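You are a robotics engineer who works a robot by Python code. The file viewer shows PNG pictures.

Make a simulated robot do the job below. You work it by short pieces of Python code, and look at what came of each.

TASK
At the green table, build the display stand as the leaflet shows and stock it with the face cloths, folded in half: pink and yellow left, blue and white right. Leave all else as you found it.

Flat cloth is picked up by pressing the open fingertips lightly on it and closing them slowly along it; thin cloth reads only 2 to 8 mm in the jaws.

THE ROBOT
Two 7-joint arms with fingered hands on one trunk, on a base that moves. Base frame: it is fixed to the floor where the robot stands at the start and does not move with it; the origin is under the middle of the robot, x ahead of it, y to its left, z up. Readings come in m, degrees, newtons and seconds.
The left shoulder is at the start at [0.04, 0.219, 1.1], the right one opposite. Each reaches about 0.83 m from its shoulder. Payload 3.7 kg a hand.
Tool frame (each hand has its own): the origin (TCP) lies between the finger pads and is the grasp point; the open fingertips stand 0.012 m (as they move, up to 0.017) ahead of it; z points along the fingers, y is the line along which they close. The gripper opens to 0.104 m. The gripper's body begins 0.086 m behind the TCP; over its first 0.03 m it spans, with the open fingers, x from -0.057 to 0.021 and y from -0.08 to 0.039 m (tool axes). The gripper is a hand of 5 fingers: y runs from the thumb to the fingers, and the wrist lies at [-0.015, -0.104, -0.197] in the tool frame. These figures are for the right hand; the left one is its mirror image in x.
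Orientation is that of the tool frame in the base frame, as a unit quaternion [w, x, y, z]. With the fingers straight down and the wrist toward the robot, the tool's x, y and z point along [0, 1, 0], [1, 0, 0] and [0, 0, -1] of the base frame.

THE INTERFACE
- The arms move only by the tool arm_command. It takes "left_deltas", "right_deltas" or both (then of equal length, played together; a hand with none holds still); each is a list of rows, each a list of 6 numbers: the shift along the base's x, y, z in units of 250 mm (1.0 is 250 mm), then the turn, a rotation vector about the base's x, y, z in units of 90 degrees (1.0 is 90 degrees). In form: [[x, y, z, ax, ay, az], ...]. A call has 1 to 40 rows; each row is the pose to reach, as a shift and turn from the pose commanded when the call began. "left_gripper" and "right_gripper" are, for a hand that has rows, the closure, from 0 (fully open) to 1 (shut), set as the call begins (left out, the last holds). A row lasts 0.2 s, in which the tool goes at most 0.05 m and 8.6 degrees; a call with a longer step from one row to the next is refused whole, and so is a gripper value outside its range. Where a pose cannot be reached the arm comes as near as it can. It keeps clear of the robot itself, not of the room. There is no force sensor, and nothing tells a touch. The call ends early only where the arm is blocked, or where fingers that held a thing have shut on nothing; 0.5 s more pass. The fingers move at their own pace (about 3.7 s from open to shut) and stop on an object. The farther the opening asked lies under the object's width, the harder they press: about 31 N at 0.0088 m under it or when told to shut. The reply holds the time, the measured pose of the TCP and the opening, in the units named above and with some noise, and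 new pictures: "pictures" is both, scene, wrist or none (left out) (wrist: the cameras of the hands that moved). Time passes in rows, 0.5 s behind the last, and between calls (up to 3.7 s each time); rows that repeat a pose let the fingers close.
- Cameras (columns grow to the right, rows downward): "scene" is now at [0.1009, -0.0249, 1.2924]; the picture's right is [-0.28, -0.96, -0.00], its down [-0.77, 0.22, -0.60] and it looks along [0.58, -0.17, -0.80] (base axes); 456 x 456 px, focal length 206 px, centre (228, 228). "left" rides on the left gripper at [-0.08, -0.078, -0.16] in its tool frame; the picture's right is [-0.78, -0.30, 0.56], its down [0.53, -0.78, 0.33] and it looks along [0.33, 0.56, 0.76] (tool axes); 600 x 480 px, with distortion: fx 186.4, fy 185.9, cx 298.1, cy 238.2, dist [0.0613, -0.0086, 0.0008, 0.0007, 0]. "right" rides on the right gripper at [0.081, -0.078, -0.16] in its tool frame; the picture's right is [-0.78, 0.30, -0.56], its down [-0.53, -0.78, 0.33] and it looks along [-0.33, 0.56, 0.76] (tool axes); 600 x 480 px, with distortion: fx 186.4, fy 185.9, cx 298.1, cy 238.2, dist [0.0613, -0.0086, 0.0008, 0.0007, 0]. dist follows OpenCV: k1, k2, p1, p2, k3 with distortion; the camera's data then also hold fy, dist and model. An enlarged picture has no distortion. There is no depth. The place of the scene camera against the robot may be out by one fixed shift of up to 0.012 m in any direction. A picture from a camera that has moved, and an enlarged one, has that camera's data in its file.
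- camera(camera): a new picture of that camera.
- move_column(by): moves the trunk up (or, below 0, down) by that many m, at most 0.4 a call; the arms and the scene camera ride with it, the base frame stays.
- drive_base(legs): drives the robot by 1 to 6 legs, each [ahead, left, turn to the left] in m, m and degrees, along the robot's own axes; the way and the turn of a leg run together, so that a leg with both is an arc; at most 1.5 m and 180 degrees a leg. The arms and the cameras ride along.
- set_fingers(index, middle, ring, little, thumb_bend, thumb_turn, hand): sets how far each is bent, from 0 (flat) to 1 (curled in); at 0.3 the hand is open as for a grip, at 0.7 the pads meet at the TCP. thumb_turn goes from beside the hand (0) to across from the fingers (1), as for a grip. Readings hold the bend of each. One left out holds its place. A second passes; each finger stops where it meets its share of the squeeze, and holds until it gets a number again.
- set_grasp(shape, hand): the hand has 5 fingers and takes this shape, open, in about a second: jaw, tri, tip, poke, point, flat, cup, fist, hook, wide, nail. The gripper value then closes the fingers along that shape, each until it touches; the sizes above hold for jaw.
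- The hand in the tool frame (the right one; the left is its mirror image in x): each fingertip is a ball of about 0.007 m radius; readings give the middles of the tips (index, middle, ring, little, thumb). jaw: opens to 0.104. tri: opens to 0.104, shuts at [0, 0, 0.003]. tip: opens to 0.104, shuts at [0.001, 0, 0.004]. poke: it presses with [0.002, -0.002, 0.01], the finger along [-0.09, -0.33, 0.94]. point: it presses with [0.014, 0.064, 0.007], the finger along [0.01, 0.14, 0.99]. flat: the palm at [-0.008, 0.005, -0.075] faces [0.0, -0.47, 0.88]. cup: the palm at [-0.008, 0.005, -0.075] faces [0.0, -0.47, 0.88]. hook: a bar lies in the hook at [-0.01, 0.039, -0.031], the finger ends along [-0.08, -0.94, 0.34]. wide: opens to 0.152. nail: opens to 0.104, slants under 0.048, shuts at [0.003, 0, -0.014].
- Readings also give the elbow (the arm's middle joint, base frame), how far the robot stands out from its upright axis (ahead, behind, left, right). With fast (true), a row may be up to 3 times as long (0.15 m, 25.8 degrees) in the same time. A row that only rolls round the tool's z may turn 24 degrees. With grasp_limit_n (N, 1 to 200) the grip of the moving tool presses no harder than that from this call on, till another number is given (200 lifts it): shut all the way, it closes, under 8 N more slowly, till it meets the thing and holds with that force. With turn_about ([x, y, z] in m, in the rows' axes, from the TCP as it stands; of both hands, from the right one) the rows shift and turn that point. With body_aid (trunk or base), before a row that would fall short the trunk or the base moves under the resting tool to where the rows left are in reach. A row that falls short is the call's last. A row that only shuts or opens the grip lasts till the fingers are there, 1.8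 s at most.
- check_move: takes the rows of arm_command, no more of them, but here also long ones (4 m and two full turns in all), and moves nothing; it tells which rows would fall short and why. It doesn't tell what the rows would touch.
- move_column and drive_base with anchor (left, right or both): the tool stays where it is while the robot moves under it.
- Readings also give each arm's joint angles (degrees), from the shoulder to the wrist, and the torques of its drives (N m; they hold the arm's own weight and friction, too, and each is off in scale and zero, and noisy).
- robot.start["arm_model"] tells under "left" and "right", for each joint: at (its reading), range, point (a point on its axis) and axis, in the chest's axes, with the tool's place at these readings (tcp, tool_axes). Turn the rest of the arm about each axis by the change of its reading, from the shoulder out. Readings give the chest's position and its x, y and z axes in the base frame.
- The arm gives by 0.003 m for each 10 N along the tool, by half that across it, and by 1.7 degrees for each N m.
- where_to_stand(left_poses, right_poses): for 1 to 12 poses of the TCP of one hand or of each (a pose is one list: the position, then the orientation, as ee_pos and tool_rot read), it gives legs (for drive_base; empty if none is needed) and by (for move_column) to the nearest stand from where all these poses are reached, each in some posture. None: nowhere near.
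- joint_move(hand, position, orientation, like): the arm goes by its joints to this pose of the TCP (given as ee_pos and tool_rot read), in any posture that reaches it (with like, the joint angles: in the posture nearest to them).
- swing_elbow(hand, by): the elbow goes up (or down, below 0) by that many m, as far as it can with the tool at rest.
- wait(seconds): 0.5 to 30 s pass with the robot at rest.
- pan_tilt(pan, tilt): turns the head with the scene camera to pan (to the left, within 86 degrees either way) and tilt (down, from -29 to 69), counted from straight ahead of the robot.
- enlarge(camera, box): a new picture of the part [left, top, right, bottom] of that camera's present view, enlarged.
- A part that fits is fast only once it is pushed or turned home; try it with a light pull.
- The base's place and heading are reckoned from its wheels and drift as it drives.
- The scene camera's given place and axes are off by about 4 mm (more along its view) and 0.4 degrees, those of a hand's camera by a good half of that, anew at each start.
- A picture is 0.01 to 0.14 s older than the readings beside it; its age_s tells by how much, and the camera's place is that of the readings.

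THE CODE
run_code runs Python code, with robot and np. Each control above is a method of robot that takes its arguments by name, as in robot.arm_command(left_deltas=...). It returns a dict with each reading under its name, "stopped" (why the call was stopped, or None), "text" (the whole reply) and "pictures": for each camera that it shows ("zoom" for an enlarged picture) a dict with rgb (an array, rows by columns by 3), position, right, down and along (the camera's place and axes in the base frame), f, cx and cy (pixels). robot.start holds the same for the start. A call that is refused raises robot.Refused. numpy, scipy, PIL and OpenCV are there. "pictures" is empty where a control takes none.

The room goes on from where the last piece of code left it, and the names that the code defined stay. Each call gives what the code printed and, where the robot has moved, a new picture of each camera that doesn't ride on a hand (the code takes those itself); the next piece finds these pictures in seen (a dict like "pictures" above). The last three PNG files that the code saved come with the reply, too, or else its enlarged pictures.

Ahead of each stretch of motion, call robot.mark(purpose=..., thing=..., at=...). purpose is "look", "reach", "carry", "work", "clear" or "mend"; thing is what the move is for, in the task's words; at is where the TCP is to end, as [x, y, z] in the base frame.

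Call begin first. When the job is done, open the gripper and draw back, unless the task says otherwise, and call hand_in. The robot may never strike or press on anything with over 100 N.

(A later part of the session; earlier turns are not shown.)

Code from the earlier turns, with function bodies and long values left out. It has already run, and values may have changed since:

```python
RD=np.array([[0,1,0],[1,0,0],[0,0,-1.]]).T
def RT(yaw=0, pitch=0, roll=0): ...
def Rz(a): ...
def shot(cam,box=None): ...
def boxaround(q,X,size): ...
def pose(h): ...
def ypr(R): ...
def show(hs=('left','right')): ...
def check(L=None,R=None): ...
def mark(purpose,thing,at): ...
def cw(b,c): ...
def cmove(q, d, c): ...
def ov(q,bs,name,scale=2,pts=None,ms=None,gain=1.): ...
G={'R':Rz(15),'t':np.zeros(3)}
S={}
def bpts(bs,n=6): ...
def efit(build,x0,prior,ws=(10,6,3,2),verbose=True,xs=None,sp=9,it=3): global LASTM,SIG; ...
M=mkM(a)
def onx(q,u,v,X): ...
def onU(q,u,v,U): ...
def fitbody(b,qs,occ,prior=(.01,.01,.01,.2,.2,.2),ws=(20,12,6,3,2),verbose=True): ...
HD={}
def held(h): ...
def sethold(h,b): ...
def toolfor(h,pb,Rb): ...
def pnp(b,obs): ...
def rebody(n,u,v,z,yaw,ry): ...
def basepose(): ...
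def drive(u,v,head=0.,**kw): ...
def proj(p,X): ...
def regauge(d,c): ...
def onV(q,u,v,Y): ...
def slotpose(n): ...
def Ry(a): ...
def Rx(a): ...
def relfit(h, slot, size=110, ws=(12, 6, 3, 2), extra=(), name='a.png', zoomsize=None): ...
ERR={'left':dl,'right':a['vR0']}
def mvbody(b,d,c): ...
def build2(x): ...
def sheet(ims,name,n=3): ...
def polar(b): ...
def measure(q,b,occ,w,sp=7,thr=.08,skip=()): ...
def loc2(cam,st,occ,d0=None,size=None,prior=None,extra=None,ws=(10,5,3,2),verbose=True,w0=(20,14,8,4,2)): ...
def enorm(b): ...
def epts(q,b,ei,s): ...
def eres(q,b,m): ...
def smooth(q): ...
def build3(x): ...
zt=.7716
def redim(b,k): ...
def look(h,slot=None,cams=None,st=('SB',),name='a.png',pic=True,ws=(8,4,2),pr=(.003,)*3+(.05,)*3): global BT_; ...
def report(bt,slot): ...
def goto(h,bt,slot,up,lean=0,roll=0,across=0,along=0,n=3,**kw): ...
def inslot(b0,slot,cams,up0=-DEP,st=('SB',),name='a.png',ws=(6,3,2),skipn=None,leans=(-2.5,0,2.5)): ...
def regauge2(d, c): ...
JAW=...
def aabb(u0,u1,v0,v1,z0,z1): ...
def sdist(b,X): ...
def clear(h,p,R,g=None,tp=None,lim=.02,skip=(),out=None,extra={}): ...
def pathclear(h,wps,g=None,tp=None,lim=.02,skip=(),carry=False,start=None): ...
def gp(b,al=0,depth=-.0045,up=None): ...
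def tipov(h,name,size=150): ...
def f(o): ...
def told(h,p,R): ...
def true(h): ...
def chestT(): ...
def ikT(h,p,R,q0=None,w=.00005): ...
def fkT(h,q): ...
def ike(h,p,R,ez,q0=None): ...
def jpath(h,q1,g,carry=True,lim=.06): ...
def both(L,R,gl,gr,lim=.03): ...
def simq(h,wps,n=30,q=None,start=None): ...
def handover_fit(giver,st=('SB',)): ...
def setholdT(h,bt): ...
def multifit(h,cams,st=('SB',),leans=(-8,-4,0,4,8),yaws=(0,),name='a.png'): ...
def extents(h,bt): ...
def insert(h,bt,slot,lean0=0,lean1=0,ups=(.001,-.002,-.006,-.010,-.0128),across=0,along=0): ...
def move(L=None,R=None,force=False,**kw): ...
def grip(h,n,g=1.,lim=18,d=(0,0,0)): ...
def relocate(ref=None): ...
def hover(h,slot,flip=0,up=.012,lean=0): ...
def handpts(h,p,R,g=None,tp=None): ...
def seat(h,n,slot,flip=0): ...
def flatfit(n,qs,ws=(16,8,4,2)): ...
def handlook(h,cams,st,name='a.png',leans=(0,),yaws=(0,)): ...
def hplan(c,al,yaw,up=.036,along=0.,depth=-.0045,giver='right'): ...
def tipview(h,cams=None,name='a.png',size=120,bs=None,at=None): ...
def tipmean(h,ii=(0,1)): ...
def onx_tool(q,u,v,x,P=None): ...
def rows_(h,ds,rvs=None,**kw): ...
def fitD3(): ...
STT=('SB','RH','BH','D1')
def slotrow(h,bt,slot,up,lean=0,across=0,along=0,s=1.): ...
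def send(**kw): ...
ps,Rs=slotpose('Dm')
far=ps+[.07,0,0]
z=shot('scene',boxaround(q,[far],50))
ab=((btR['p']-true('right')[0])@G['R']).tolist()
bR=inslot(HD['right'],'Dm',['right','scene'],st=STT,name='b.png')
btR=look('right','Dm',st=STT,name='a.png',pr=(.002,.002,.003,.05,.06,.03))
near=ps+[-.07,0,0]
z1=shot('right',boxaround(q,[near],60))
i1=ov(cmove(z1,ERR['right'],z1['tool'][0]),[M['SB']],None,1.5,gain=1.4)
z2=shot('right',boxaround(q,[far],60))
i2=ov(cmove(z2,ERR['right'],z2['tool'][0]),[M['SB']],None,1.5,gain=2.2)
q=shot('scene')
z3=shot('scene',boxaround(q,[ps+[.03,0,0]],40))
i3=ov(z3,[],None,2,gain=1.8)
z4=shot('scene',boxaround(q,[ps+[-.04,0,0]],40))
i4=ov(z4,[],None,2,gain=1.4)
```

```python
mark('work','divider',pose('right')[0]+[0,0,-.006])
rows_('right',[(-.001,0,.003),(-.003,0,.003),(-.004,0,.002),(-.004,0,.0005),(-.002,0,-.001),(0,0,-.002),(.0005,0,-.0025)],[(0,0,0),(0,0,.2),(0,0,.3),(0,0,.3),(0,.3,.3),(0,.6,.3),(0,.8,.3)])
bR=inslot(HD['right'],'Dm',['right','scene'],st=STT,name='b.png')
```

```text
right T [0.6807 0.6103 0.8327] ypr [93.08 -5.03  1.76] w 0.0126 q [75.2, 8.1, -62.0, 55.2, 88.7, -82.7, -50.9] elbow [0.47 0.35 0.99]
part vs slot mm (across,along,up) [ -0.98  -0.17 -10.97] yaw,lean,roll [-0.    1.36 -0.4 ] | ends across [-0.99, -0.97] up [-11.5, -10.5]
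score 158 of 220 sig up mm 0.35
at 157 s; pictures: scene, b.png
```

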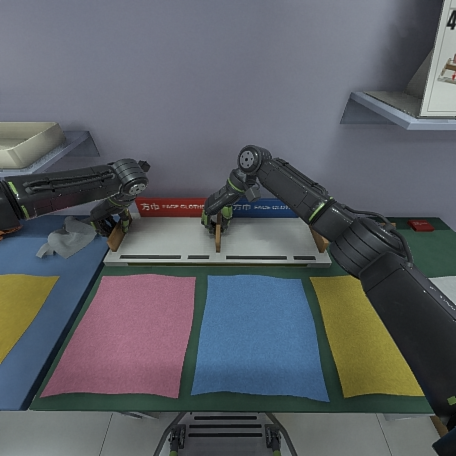

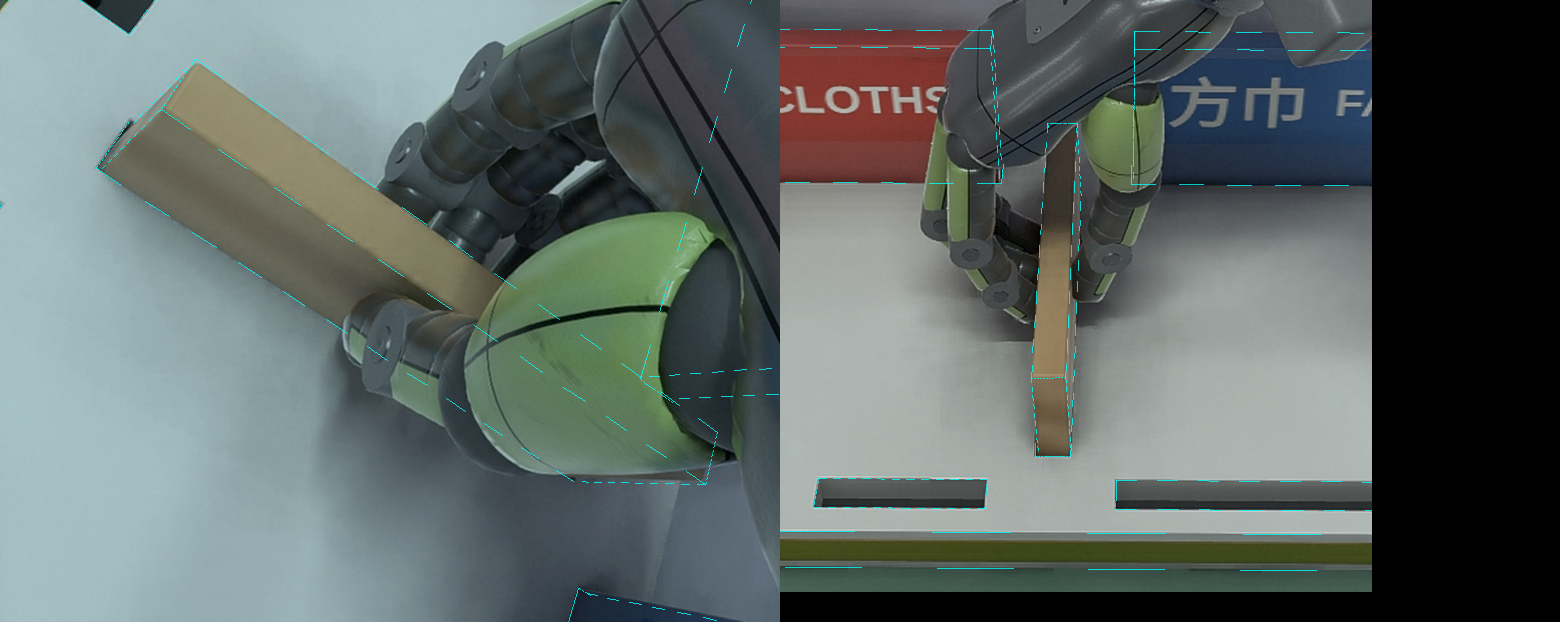

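```python
mark('clear','divider',pose('right')[0]+[0,0,.04])
z6=[0.]*6; up=lambda dz:[0,0,dz/.25,0,0,0]
send(left_deltas=[z6],right_deltas=[z6],left_gripper=.66,right_gripper=.52)
print(np.array(S['left_fingertips']).round(4)[:,1],np.array(S['right_fingertips']).round(4)[:,1])
HDl,HDr=HD['left'],HD['right']
seat('left','D2','Dl'); seat('right','D3','Dm')
print(clear('left',*true('left'),tp=S['left_fingertips']),clear('right',*true('right'),tp=S['right_fingertips']))
```

```text
left T [0.6928 0.9205 0.8207] ypr [82.1   0.67  0.14] w 0.035 q [95.2, 36.6, -106.6, 78.9, 65.5, -99.1, 124.1] elbow [0.43 0.99 1.08]
right T [0.6829 0.6098 0.8299] ypr [92.97 -5.28  1.84] w 0.0509 q [75.2, 7.9, -62.1, 54.7, 88.5, -82.7, -51.1] elbow [0.47 0.35 0.99]
[ 0.0244  0.0251  0.0255  0.0275 -0.0261] [ 0.0324  0.0329  0.0326  0.0438 -0.0336]
{'SB': (11.7, 'th'), 'D2': (8.4, 'th')} {'SB': (16.0, 'f0'), 'D3': (6.4, 'f0')}
at 159 s; pictures: scene
```

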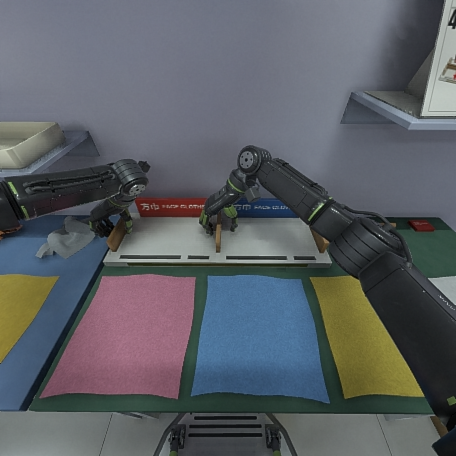

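```python
# R2: rests on the table with its lower front edge and on R1's rear top edge
def leanrail(u,v,yaw,a):
    b=dict(M['R2']); Rb=Rz(yaw)@Ry(-a); b['R']=Rb; b['p']=np.array([u,v,zt])+Rb[:,0]*b['dim'][0]/2; return b
M['R2']=leanrail(.7545,.121,.4,38.5)
print({k:cw(M['R2'],k).round(4).tolist() for k in ('LFb','RFb','LFt','RFt','LBt','RBt','RBb')})
b=M['BT']; print(b['p'],ypr(b['R']@RD),b['dim'],[cw(b,k).round(3).tolist() for k in('LFb','RFb','LBb','RBb')])
dv=np.array([0,.5964-.33,0])
for h,yaws in(('left',(-68,-61,-50)),('right',(-54,-45))):
  for yw in yaws:
    for ro in(-15,0,15):
      for pt_ in (0,12):
        for al in(0,-.008):
            Rb=Rz(-60.5); pc=np.array([b['p'][0],b['p'][1],zt+.045-.011])+Rb[:,1]*al; R_=RT(yw,pt_,ro)
            c_=clear(h,pc,R_,g=.68,lim=.02,skip=('BT',))
            if min([v[0] for v in c_.values()]+[99])>4: print(h,yw,pt_,ro,al,c_)
```

```text
{'LFb': [0.7539, 0.2077, 0.7716], 'RFb': [0.7551, 0.0343, 0.7716], 'LFt': [0.7329, 0.2076, 0.7981], 'RFt': [0.7341, 0.0341, 0.7981], 'LBt': [0.7426, 0.2076, 0.8058], 'RBt': [0.7438, 0.0342, 0.8058], 'RBb': [0.7648, 0.0344, 0.7793]}
[0.7598 0.2588 0.7721] [119.5299  -0.0227  -0.0282] [0.0124 0.0611 0.0449] [[0.736, 0.238, 0.772], [0.789, 0.268, 0.772], [0.73, 0.249, 0.772], [0.783, 0.279, 0.772]]
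left -68 0 15 -0.008 {'R1': (14.1, 'f0'), 'R2': (12.9, 'f0'), 'SB': (13.6, 'th'), 'D1': (8.0, 'th'), 'wall': (10.7, 'f3')}
left -61 0 15 -0.008 {'R1': (15.9, 'f0'), 'R2': (15.7, 'f0'), 'SB': (14.7, 'th'), 'D1': (11.0, 'th'), 'wall': (7.8, 'f3')}
left -50 0 15 -0.008 {'R1': (19.1, 'f0'), 'SB': (17.1, 'th'), 'D1': (16.8, 'th'), 'wall': (4.8, 'f3')}
left -50 12 15 0 {'SB': (11.0, 'th'), 'D1': (6.4, 'th'), 'table': (18.1, 'th'), 'wall': (5.0, 'f3')}
left -50 12 15 -0.008 {'SB': (14.2, 'th'), 'D1': (10.3, 'th'), 'table': (18.1, 'th'), 'wall': (12.0, 'f3')}
right -54 0 0 0 {'R1': (15.4, 'f2'), 'R2': (8.0, 'f3'), 'SB': (12.9, 'th'), 'D1': (5.7, 'th'), 'wall': (14.3, 'cam')}
right -45 0 -15 -0.008 {'R1': (19.2, 'f1'), 'R2': (8.6, 'f2'), 'SB': (18.0, 'th'), 'D1': (5.7, 'th'), 'wall': (11.3, 'cam')}
right -45 0 0 0 {'R1': (17.4, 'f2'), 'R2': (7.8, 'f3'), 'SB': (15.1, 'th'), 'D1': (9.4, 'th'), 'wall': (16.7, 'f0')}
right -45 0 0 -0.008 {'R1': (15.1, 'f2'), 'R2': (5.1, 'f2'), 'SB': (18.5, 'th'), 'D1': (13.1, 'th')}
right -45 12 0 -0.008 {'R2': (7.0, 'f2'), 'SB': (14.6, 'th'), 'D1': (6.2, 'th'), 'table': (18.0, 'th')}
at 159 s; pictures: none, as the robot has not moved
```

```python
pl,Rl=pose('left'); pr,Rr=pose('right')
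WL=[(pl+[0,0,.03],Rl),(pl+[0,0,.05],Rl),(pl+[-.01,0,.068],Rl)]
WR=[(pr+[0,0,.028],Rr),(pr+[-.003,-.005,.052],Rr),(np.array([.67,.52,.895]),RT(50,8)),(np.array([.70,.39,.89]),RT(6,20))]
simq('right',WR); pathclear('right',WR,g=.52,lim=.025); pathclear('left',WL,tp=S['left_fingertips'],lim=.02)
pathclear('right',[(WR[-1][0]-dv,WR[-1][1])],g=.55,lim=.03,start=WR[-1]); pathclear('left',[(WL[-1][0]-dv,WL[-1][1])],tp=S['left_fingertips'],lim=.03,start=WL[-1])
mark('clear','divider',WR[-1][0])
move(L=WL,R=WR)
b2=inslot(M['D2'],'Dl',['scene'],st=('SB','RH'),skipn='D2',name='a.png'); b3=inslot(M['D3'],'Dm',['scene'],st=('SB','RH'),skipn='D3',name='b.png')
```

```text
right end q [ 56.  50. -50. 113.  33. -68.  48.] elbow [0.35 0.15 0.95] min elbow z 0.95
clearance mm {'SB': (16.4, 'f1', 0.0), 'D3': (5.8, 'f0', 0.0)}
clearance mm {'SB': (11.7, 'th', 0.0), 'D2': (8.3, 'th', 0.0)}
clearance mm {'D1': (27.2, 'th', 0.24)}
clearance mm {}
left T [0.6832 0.9202 0.8882] ypr [82.1   0.67  0.14] w 0.035 q [102.3, 38.4, -104.7, 82.1, 68.7, -105.4, 121.2] elbow [0.42 1.   1.11]
right T [0.6996 0.3899 0.8909] ypr [ 6.03 20.19  0.13] w 0.0499 q [57.0, 50.0, -51.3, 113.3, 33.2, -68.7, 48.8] elbow [0.35 0.14 0.95]
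part vs slot mm (across,along,up) [ -0.02  -0.03 -12.27] yaw,lean,roll [ 0.    0.79 -0.14] | ends across [-0.02, -0.02] up [-12.4, -12.1]
score 65 of 88 sig up mm 0.48
part vs slot mm (across,along,up) [ -0.24  -0.05 -11.37] yaw,lean,roll [-0.   -0.4   0.04] | ends across [-0.24, -0.24] up [-11.3, -11.4]
score 109 of 157 sig up mm 0.55
at 163 s; pictures: scene, a.png, b.png
```

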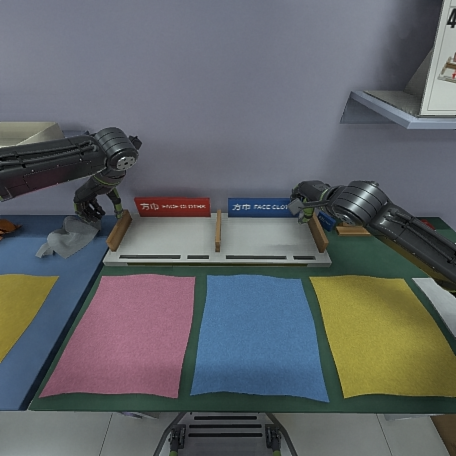

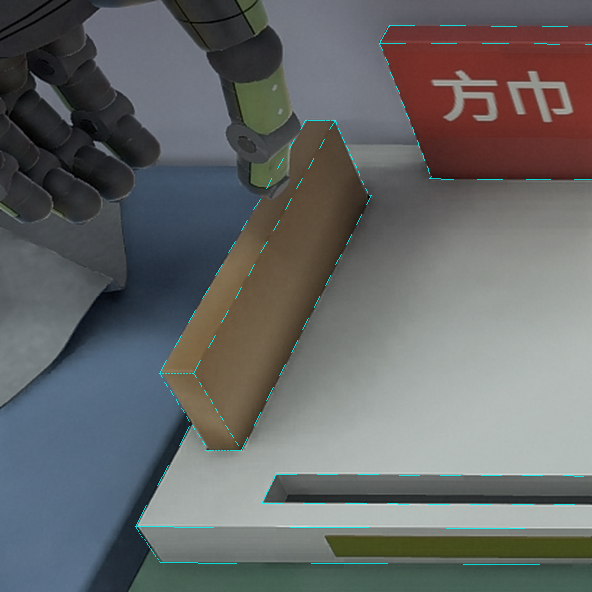

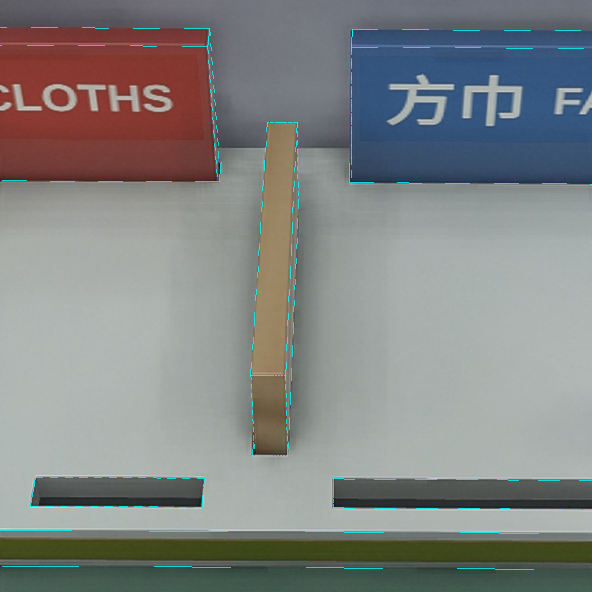

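```python
mark('reach','front rail',[.70,.123,.89])
drive(.123,.33)
relocate(); show()
STT=('SB','RH','BH','D1','D3')
def fitlean(qs,x0):
    occ=[M[k] for k in M if k!='R2']
    def build(x):
        n=leanrail(*x); return [(q,[n],occ+[n]) for q in qs]
    x=efit(build,np.array(x0),[.004,.003,1.5,6],ws=(16,8,4,2)); M['R2']=leanrail(*x); print(x.round(4),SIG.round(4)); print({k:cw(M['R2'],k).round(4).tolist() for k in ('LFb','RFb','LFt','RFt','LBt','RBt','RBb')}); return x
occ=list(M.values())
d,qs=loc2('scene',[M[k] for k in('R1','SB','BT','BH','D1','RT')],occ,extra=bpts([M['R2']],8))
ERR['right']=np.array([.003,-.002,-.007,-.01,-.01,.005])
d,qh=loc2('right',[M[k] for k in('R1','SB','BT','D1','RT')],occ,extra=bpts([M['R2']],8))
xl=fitlean(qs+qh,[.7545,.121,.4,38.5]); flatfit('R1',qs+qh)
tipview('right',size=300,at=np.array([.75,.12,.79]))
```

```text
base (array([0.1198, 0.3322]), np.float64(-0.8698632628971179))
edge fit: n 1835 median px 0.14 inl 0.97
scene true-told mm [  2.9 -10.5  -1.4] deg [-0.14 -0.11  0.61] sig [0.22 0.33 0.41]
drift [ 3.  -3.9  0.   0.   0.   6. ] base (array([0.1228, 0.3276]), np.float64(-0.5246819815253208))
left T [0.6843 0.6476 0.8886] ypr [81.75  0.81  0.06] w 0.035 q [102.3, 38.5, -104.6, 82.2, 68.7, -105.4, 121.3] elbow [0.42 0.73 1.11]
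right T [0.6981 0.1175 0.8905] ypr [ 5.73 20.19  0.08] w 0.0499 q [57.0, 50.0, -51.3, 113.3, 33.2, -68.7, 48.8] elbow [ 0.35 -0.13  0.95]
edge fit: n 2451 median px 0.17 inl 0.95
scene true-told mm [-0.2 -6.6 -1.4] deg [-0.14 -0.11  0.26] sig [0.2  0.27 0.34]
edge fit: n 1656 median px 0.25 inl 0.89
right true-told mm [ 3.  -2.2 -3.8] deg [-0.72  0.11  0.58] sig [0.15 0.11 0.08]
edge fit: n 423 median px 0.17 inl 0.92
[ 0.7578  0.1208  0.0101 42.7991] [0.0001 0.0001 0.0544 0.1117]
{'LFb': [0.7578, 0.2076, 0.7716], 'RFb': [0.7578, 0.0341, 0.7716], 'LFt': [0.7349, 0.2076, 0.7964], 'RFt': [0.7349, 0.0341, 0.7964], 'LBt': [0.7439, 0.2076, 0.8048], 'RBt': [0.744, 0.0341, 0.8048], 'RBb': [0.7669, 0.0341, 0.78]}
edge fit: n 364 median px 0.29 inl 0.72
R1 [0.0001 0.     0.0003 0.0078] {'LFb': [0.7122, 0.2233, 0.7837], 'RFb': [0.712, 0.0499, 0.7837], 'RFt': [0.7458, 0.0498, 0.7837]}
tips [[0.7322, 0.1252, 0.8933], [0.7344, 0.1077, 0.8943], [0.7345, 0.0915, 0.8983], [0.7343, 0.0762, 0.91], [0.6708, 0.1104, 0.8727]]
at 166 s; pictures: scene, a.png
```

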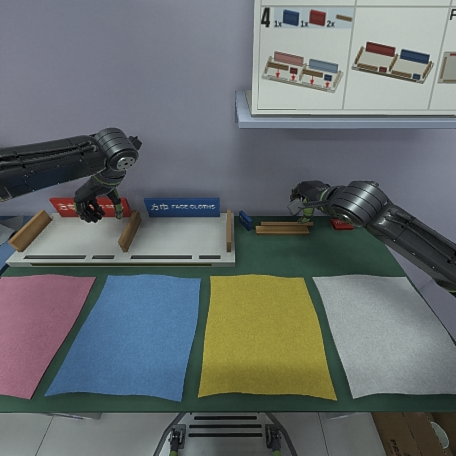

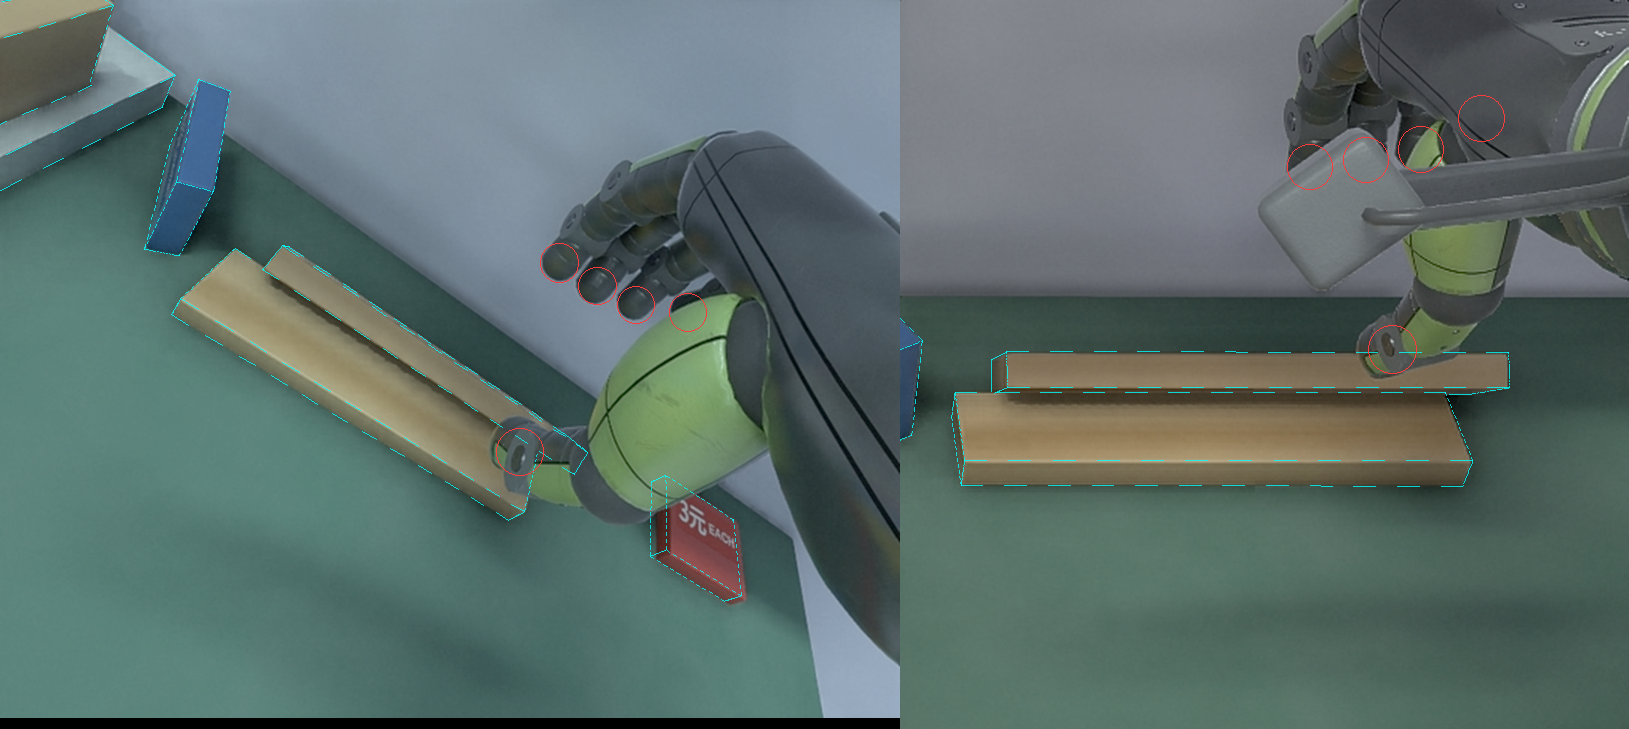

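```python
TOFF={'right':np.array([0,.0025,.002]),'left':np.zeros(3)}
def rtips(h):
    p,R=true(h); return p+(np.array(S[h+'_fingertips'])+TOFF[h])@R.T
g4=.72; R4=RT(3,15); th4=(JAW[0]*(1-g4)+JAW[1]*g4)[4]+TOFF['right']
P4=np.array([.7235,.128,.7935])-R4@th4; print(P4,clear('right',P4+R4@TOFF['right'],R4,g=g4))
mark('reach','front rail',P4)
move(R=[told('right',P4+[-.008,0,.04],R4),told('right',P4+[0,0,.012],R4)],gr=g4,nmin=5)
d,qh=loc2('right',[M[k] for k in('R1','R2','SB','BT','D1')],list(M.values()))
print(rtips('right').round(4))
tipview('right',size=130)
```

```text
[0.7412 0.1289 0.8034] {'R1': (1.8, 'th'), 'R2': (3.7, 'th'), 'table': (13.9, 'th')}
right T [0.7377 0.1322 0.8188] ypr [ 2.19 14.98  0.66] w 0.0296 q [54.8, 40.8, -54.8, 99.0, 28.4, -65.7, 48.7] elbow [ 0.38 -0.09  0.92]
edge fit: n 1580 median px 0.25 inl 0.84
right true-told mm [ 4.9 -1.8 -6.3] deg [-0.53  0.41  0.87] sig [0.06 0.03 0.08]
[[0.7664 0.1376 0.8131]
 [0.7672 0.121  0.8131]
 [0.7691 0.1046 0.8177]
 [0.7693 0.0887 0.8286]
 [0.7266 0.1295 0.8045]]
tips [[0.7635, 0.1374, 0.8144], [0.7643, 0.1208, 0.8144], [0.7662, 0.1044, 0.819], [0.7664, 0.0886, 0.8299], [0.7237, 0.1294, 0.8058]]
at 167 s; pictures: scene, a.png
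```

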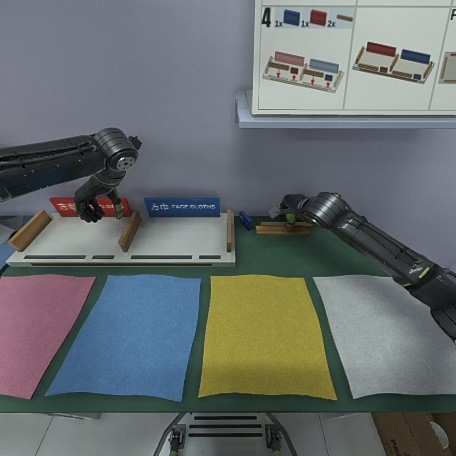

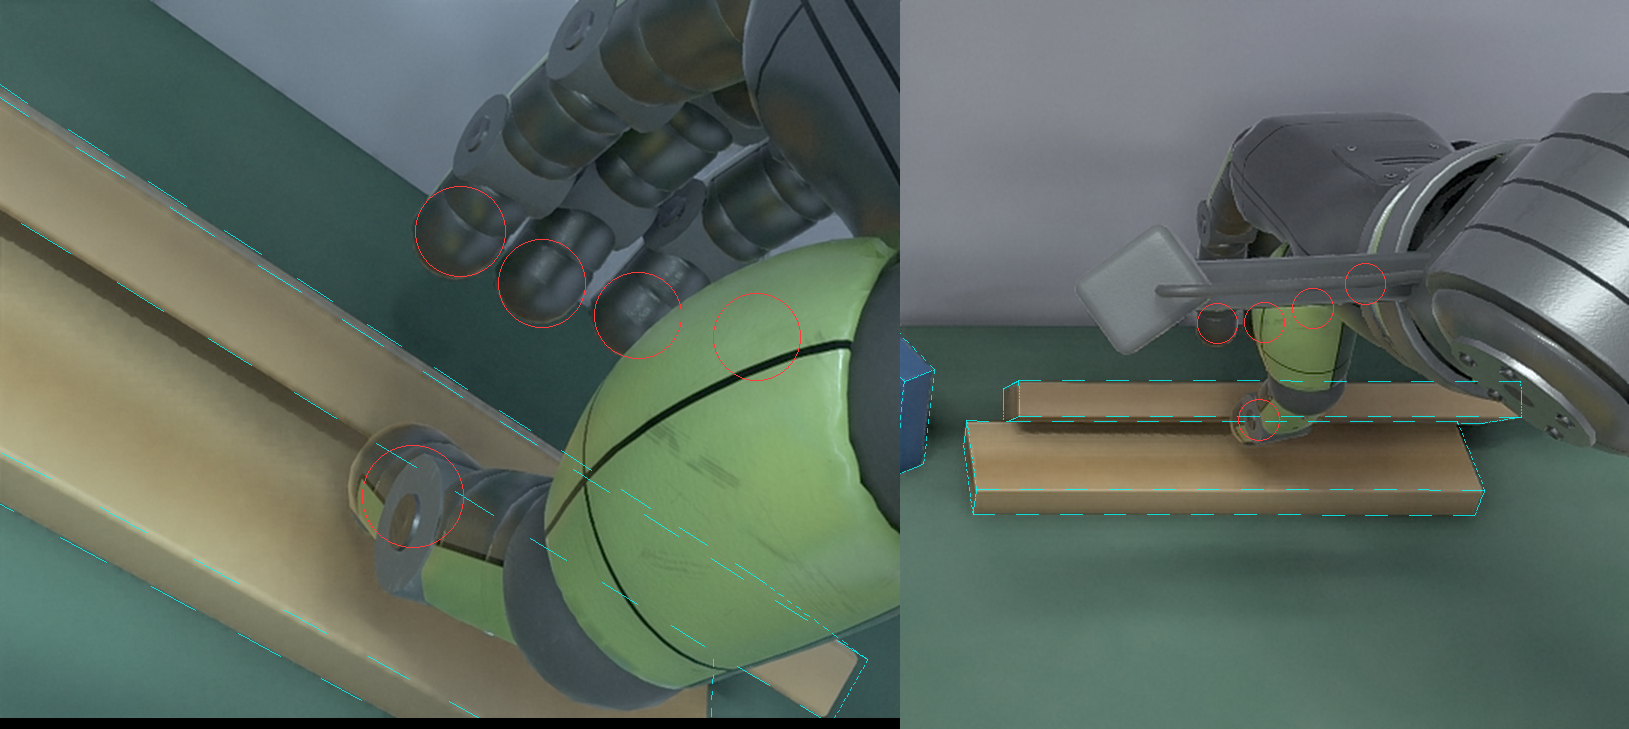

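```python
mark('work','front rail',pose('right')[0]+[.016,0,-.003])
b0=np.array([-.0035,0,-.0103])
rows_('right',[(-.0035,0,-.004),b0,b0+[.003,0,0],b0+[.007,0,.002],b0+[.011,0,.0045],b0+[.015,0,.0065],b0+[.0185,0,.007],b0+[.020,0,.007]])
R2lean=dict(M['R2']); M['R2']=leanrail(.7578,.1208,0,0)
print(rtips('right').round(4))
tipview('right',size=150)
```

```text
right T [0.7544 0.1318 0.8165] ypr [ 2.19 14.98  0.66] w 0.0302 q [55.8, 38.7, -54.8, 94.5, 28.7, -63.9, 46.8] elbow [ 0.38 -0.08  0.92]
[[0.7843 0.137  0.81  ]
 [0.7852 0.1209 0.8105]
 [0.7859 0.1042 0.8154]
 [0.7861 0.0884 0.8263]
 [0.7411 0.1291 0.7994]]
tips [[0.7814, 0.1368, 0.8113], [0.7822, 0.1207, 0.8118], [0.7829, 0.1041, 0.8167], [0.7832, 0.0882, 0.8276], [0.7382, 0.1289, 0.8007]]
at 169 s; pictures: scene, a.png
```

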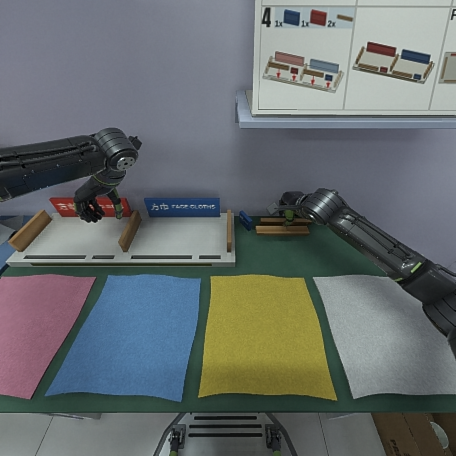

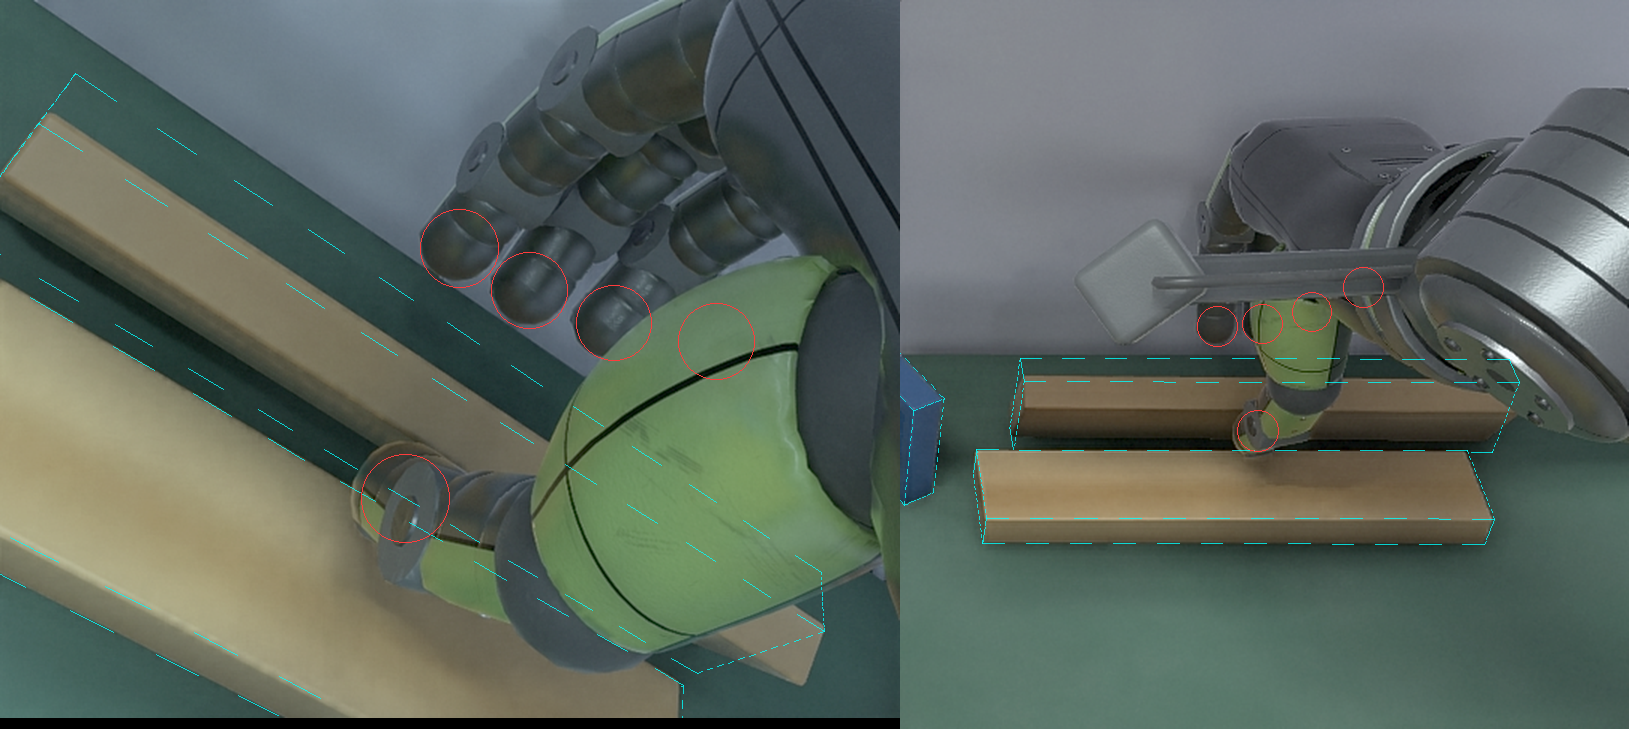

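```python
M['R2']=leanrail(.764,.121,0,28); occ=list(M.values())
d,qs=loc2('scene',[M[k] for k in('R1','SB','BT','BH','D1')],occ,extra=bpts([M['R2']],8))
d,qh=loc2('right',[M[k] for k in('R1','SB','BT','D1')],occ,extra=bpts([M['R2']],8))
xl=fitlean(qs+qh,[.764,.121,0,28]); print(rtips('right').round(4),S['right_bend'])
tipview('right',size=150)
```

```text
edge fit: n 2480 median px 0.18 inl 0.94
scene true-told mm [ 0.2 -6.8 -1.1] deg [-0.15 -0.08  0.27] sig [0.2  0.28 0.35]
edge fit: n 1486 median px 0.68 inl 0.7
right true-told mm [ 5.4 -1.6 -6.6] deg [-0.52  0.86  1.13] sig [0.05 0.03 0.09]
edge fit: n 429 median px 0.14 inl 0.89
[ 0.7645  0.1209 -0.4125 29.0588] [0.0001 0.0001 0.0728 0.1005]
{'LFb': [0.7652, 0.2076, 0.7716], 'RFb': [0.7639, 0.0342, 0.7716], 'LFt': [0.7487, 0.2077, 0.8011], 'RFt': [0.7475, 0.0343, 0.8011], 'LBt': [0.7596, 0.2077, 0.8072], 'RBt': [0.7583, 0.0342, 0.8072], 'RBb': [0.7748, 0.0341, 0.7776]}
[[0.7848 0.1372 0.8095]
 [0.7857 0.1211 0.81  ]
 [0.7865 0.1045 0.8149]
 [0.7869 0.0886 0.8258]
 [0.7416 0.1291 0.7992]] [0.59, 0.59, 0.59, 0.58, 0.59, 1.0]
tips [[0.7819, 0.137, 0.8108], [0.7828, 0.121, 0.8114], [0.7836, 0.1043, 0.8162], [0.784, 0.0884, 0.8272], [0.7387, 0.1289, 0.8005]]
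at 169 s; pictures: a.png
```

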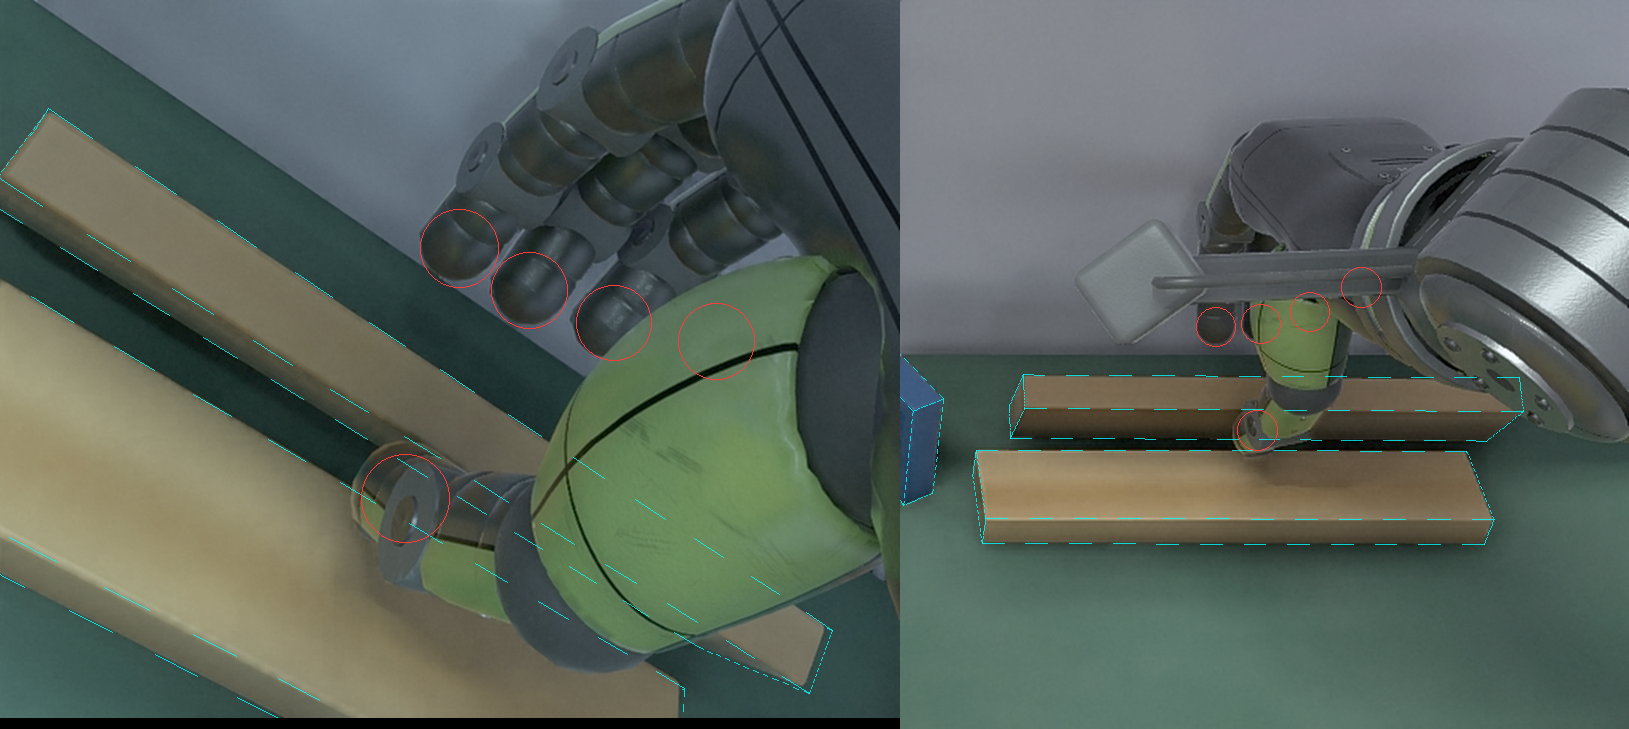

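```python
mark('reach','front rail',pose('right')[0]+[.003,0,-.0085])
rows_('right',[(.001,0,0),(.0025,0,-.002),(.003,0,-.005),(.0035,0,-.0075),(.0035,0,-.0085)],right_gripper=.79)
print(rtips('right').round(4),S['right_bend'])
M['R2']=leanrail(.7648,.121,0,15); occ=list(M.values())
d,qs=loc2('scene',[M[k] for k in('R1','SB','BT','BH','D1')],occ,extra=bpts([M['R2']],8),verbose=False)
d,qh=loc2('right',[M[k] for k in('R1','SB','BT','D1')],occ,extra=bpts([M['R2']],8))
xl=fitlean(qs+qh,[.765,.121,0,15])
tipview('right',size=150)
```

```text
right T [0.7586 0.1317 0.8084] ypr [ 2.16 15.12  0.84] w 0.0219 q [55.2, 38.2, -54.9, 93.1, 28.1, -62.5, 46.6] elbow [ 0.38 -0.08  0.92]
[[0.785  0.1366 0.801 ]
 [0.7868 0.1201 0.8013]
 [0.7857 0.1043 0.8039]
 [0.7865 0.0878 0.8166]
 [0.7494 0.1288 0.7923]] [0.61, 0.62, 0.62, 0.61, 0.62, 1.0]
edge fit: n 1297 median px 0.59 inl 0.74
right true-told mm [ 5.7 -1.2 -7.6] deg [-0.32  0.99  1.19] sig [0.05 0.03 0.1 ]
edge fit: n 305 median px 0.12 inl 0.97
[ 0.7665  0.1209 -0.6174 22.3697] [0.0001 0.     0.1224 0.5079]
{'LFb': [0.7674, 0.2076, 0.7716], 'RFb': [0.7655, 0.0342, 0.7716], 'LFt': [0.7546, 0.2078, 0.8029], 'RFt': [0.7527, 0.0343, 0.8029], 'LBt': [0.766, 0.2076, 0.8076], 'RBt': [0.7641, 0.0342, 0.8076], 'RBb': [0.777, 0.0341, 0.7763]}
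tips [[0.7824, 0.1369, 0.8014], [0.7842, 0.1204, 0.8015], [0.7831, 0.1046, 0.8042], [0.784, 0.0881, 0.8168], [0.7468, 0.1291, 0.7927]]
at 170 s; pictures: scene, a.png
```

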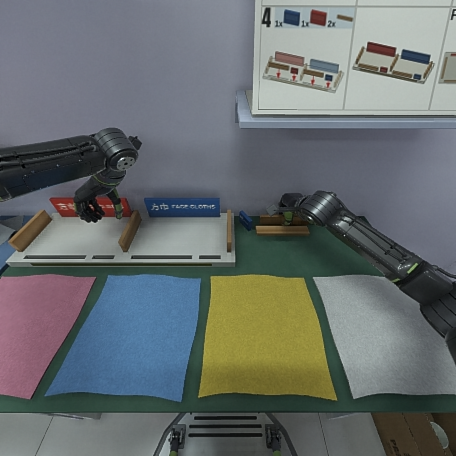

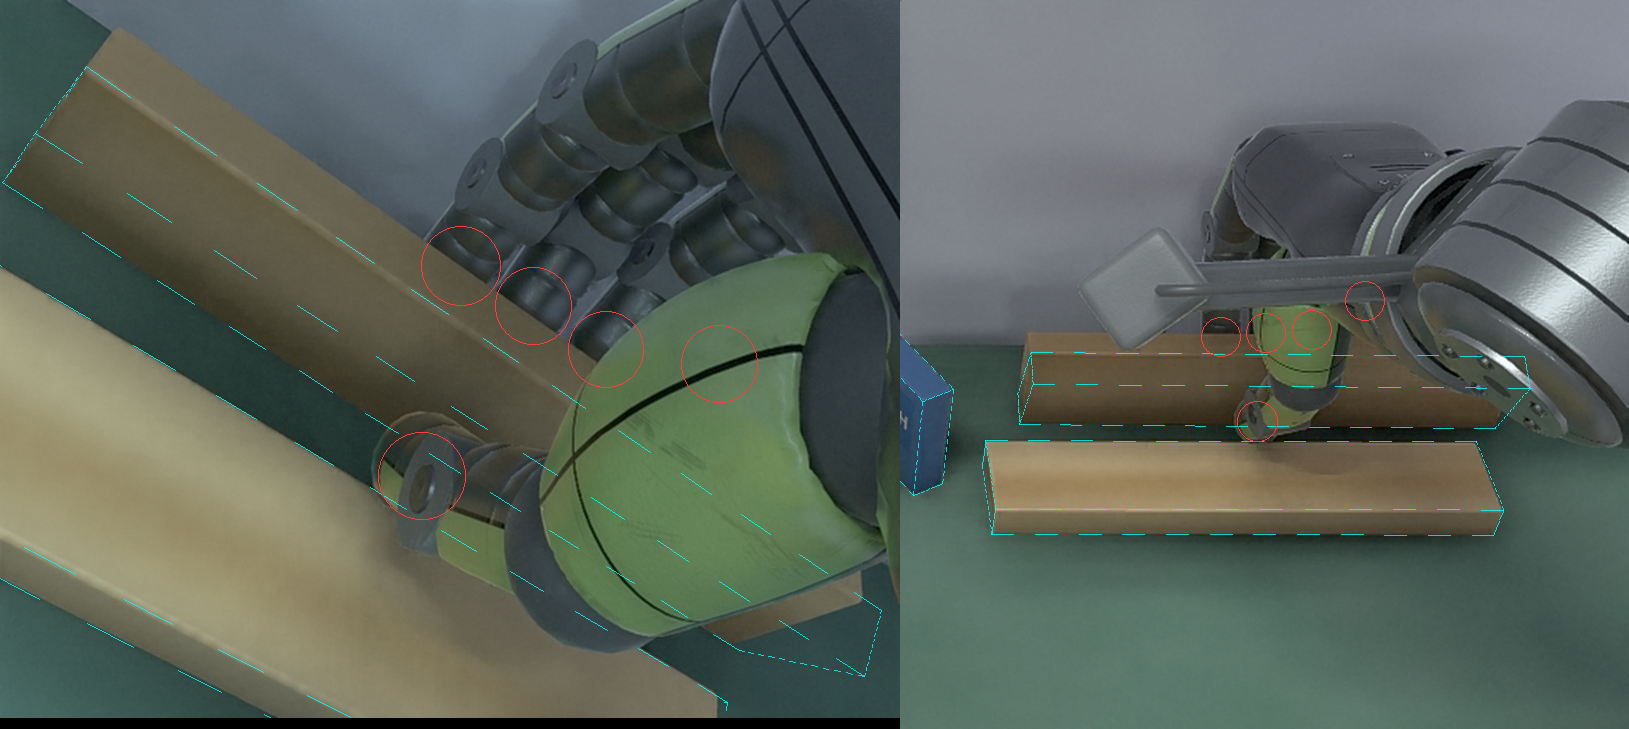

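```python
M['R2']=leanrail(.7665,.121,-.6,0)
mark('reach','front rail',pose('right')[0]+[.004,0,-.004])
rows_('right',[(.003,0,-.001),(.004,0,-.004)])
grip('right','R2',g=1.,lim=16)
print(np.array(S['right_fingertips']).round(4))
tipview('right',size=150,bs=list(M.values())+[mvbody(held('right'),ERR['right'],pose('right')[0])])
```

```text
right T [0.7625 0.1315 0.804 ] ypr [ 2.18 15.05  0.75] w 0.0219 q [55.2, 37.6, -55.0, 91.7, 28.0, -61.7, 46.2] elbow [ 0.38 -0.07  0.92]
t 172.5 width 0.0061 [0.66, 0.68, 0.69, 0.71, 0.68, 1.0]
[[ 0.0062  0.0123  0.0041]
 [-0.0109  0.0094  0.0033]
 [-0.0279  0.0082  0.    ]
 [-0.0425  0.0072 -0.0119]
 [ 0.0012 -0.0101  0.0024]]
tips [[0.7803, 0.1372, 0.7947], [0.7784, 0.12, 0.7946], [0.7775, 0.1029, 0.7974], [0.7745, 0.088, 0.8086], [0.7585, 0.1309, 0.7909]]
at 172 s; pictures: scene, a.png
```

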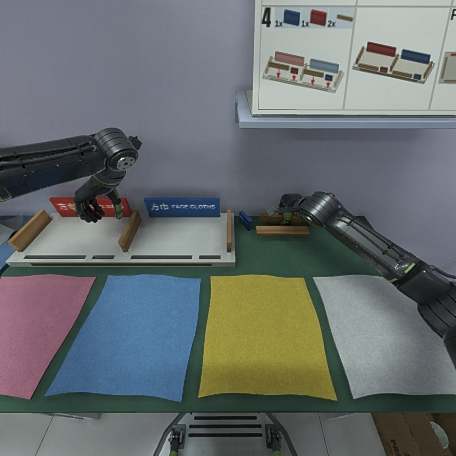

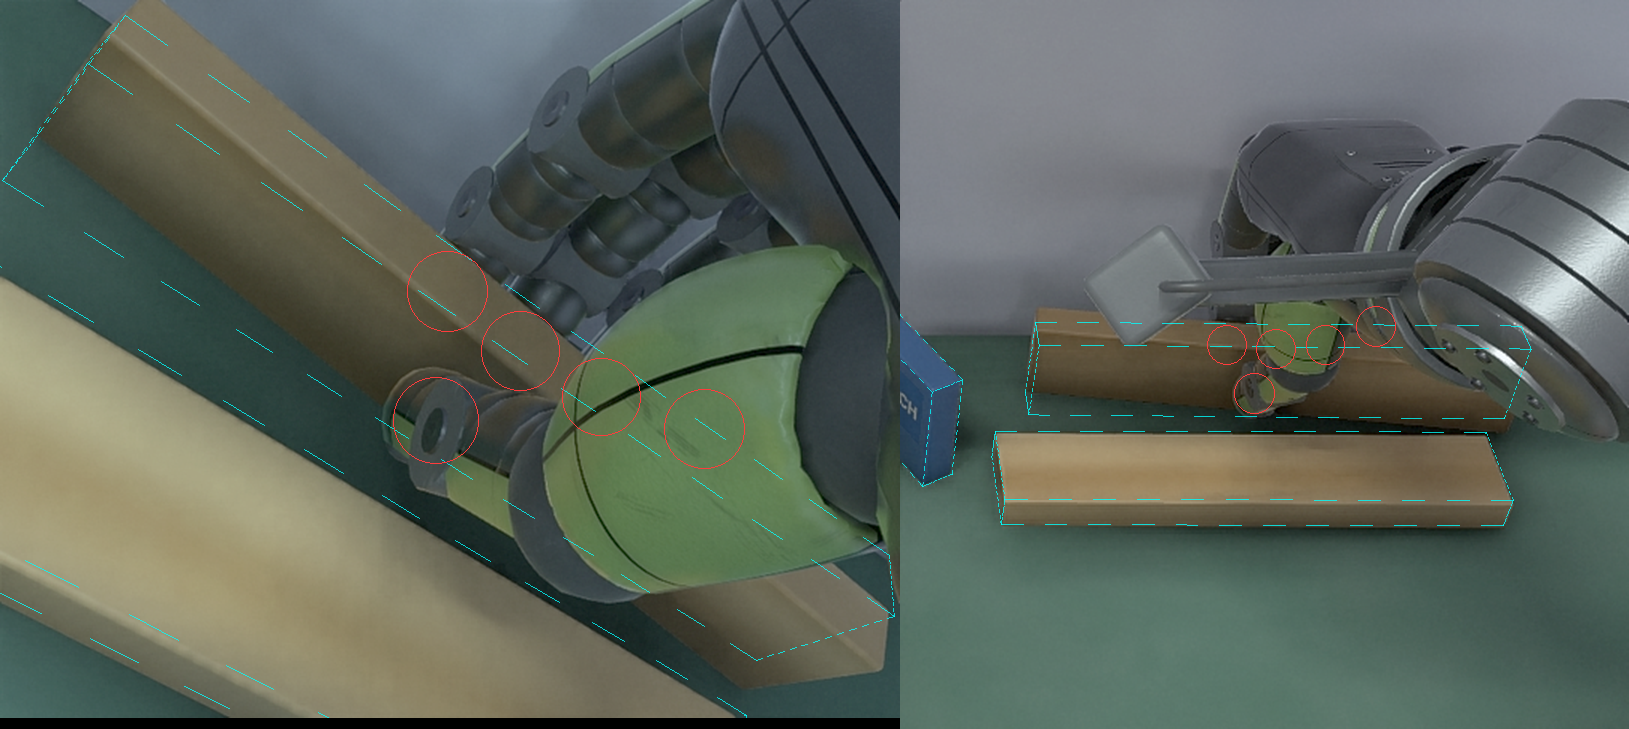

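```python
bt=multifit('right',['right','scene'],st=('R1','SB','BT','D1'),leans=(-8,0),yaws=(-7,))
HR=hover('right','Rr',0,.02); print(HR[0].round(3),ypr(HR[1]))
pr,Rr=pose('right')
WR=[(pr+[-.003,0,.025],Rr),(pr+[-.035,.035,.075],Rr),(np.array([.65,.33,.895]),RT(8,10)),(HR[0]+[.003,-.02,.03],HR[1]),HR]
simq('right',WR); pathclear('right',WR,tp=S['right_fingertips'],carry=True,lim=.025); both(None,WR,None,None); check(None,WR)
```

```text
score 326 388 in hand [-9.6 -0.2 23.7] [-10.48   6.03  -2.9 ]
[0.594 0.517 0.846] [9.0219 7.3233 1.9682]
right end q [ 66. -13. -72.  85.  20. -95.  71.] elbow [0.45 0.2  0.94] min elbow z 0.92
clearance mm {'R1': (5.0, 'th', 0.0), 'table': (10.5, 'th', 0.0), 'wall': (14.3, 'f1', 0.0), 'part-R1': (12.8, '', 0.02), 'part-table': (-1.4, '', 0.0), 'part-wall': (23.5, '', 0.0), 'part-D1': (21.0, '', 0.35), 'part-SB': (19.4, '', 1.0), 'part-D3': (21.1, '', 1.0)}
{'hands': (51.3, 'wristbig/wristbig', 0.95), 'left-part': (70.2, 'th', 0.95)}
every row is in reach
right fingertips at the last pose, as now bent (base frame): [[0.72, 0.342, 0.843], [0.716, 0.326, 0.843], [0.712, 0.309, 0.846], [0.709, 0.295, 0.857], [0.698, 0.34, 0.841]]
at 172 s; pictures: scene, a.png
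```

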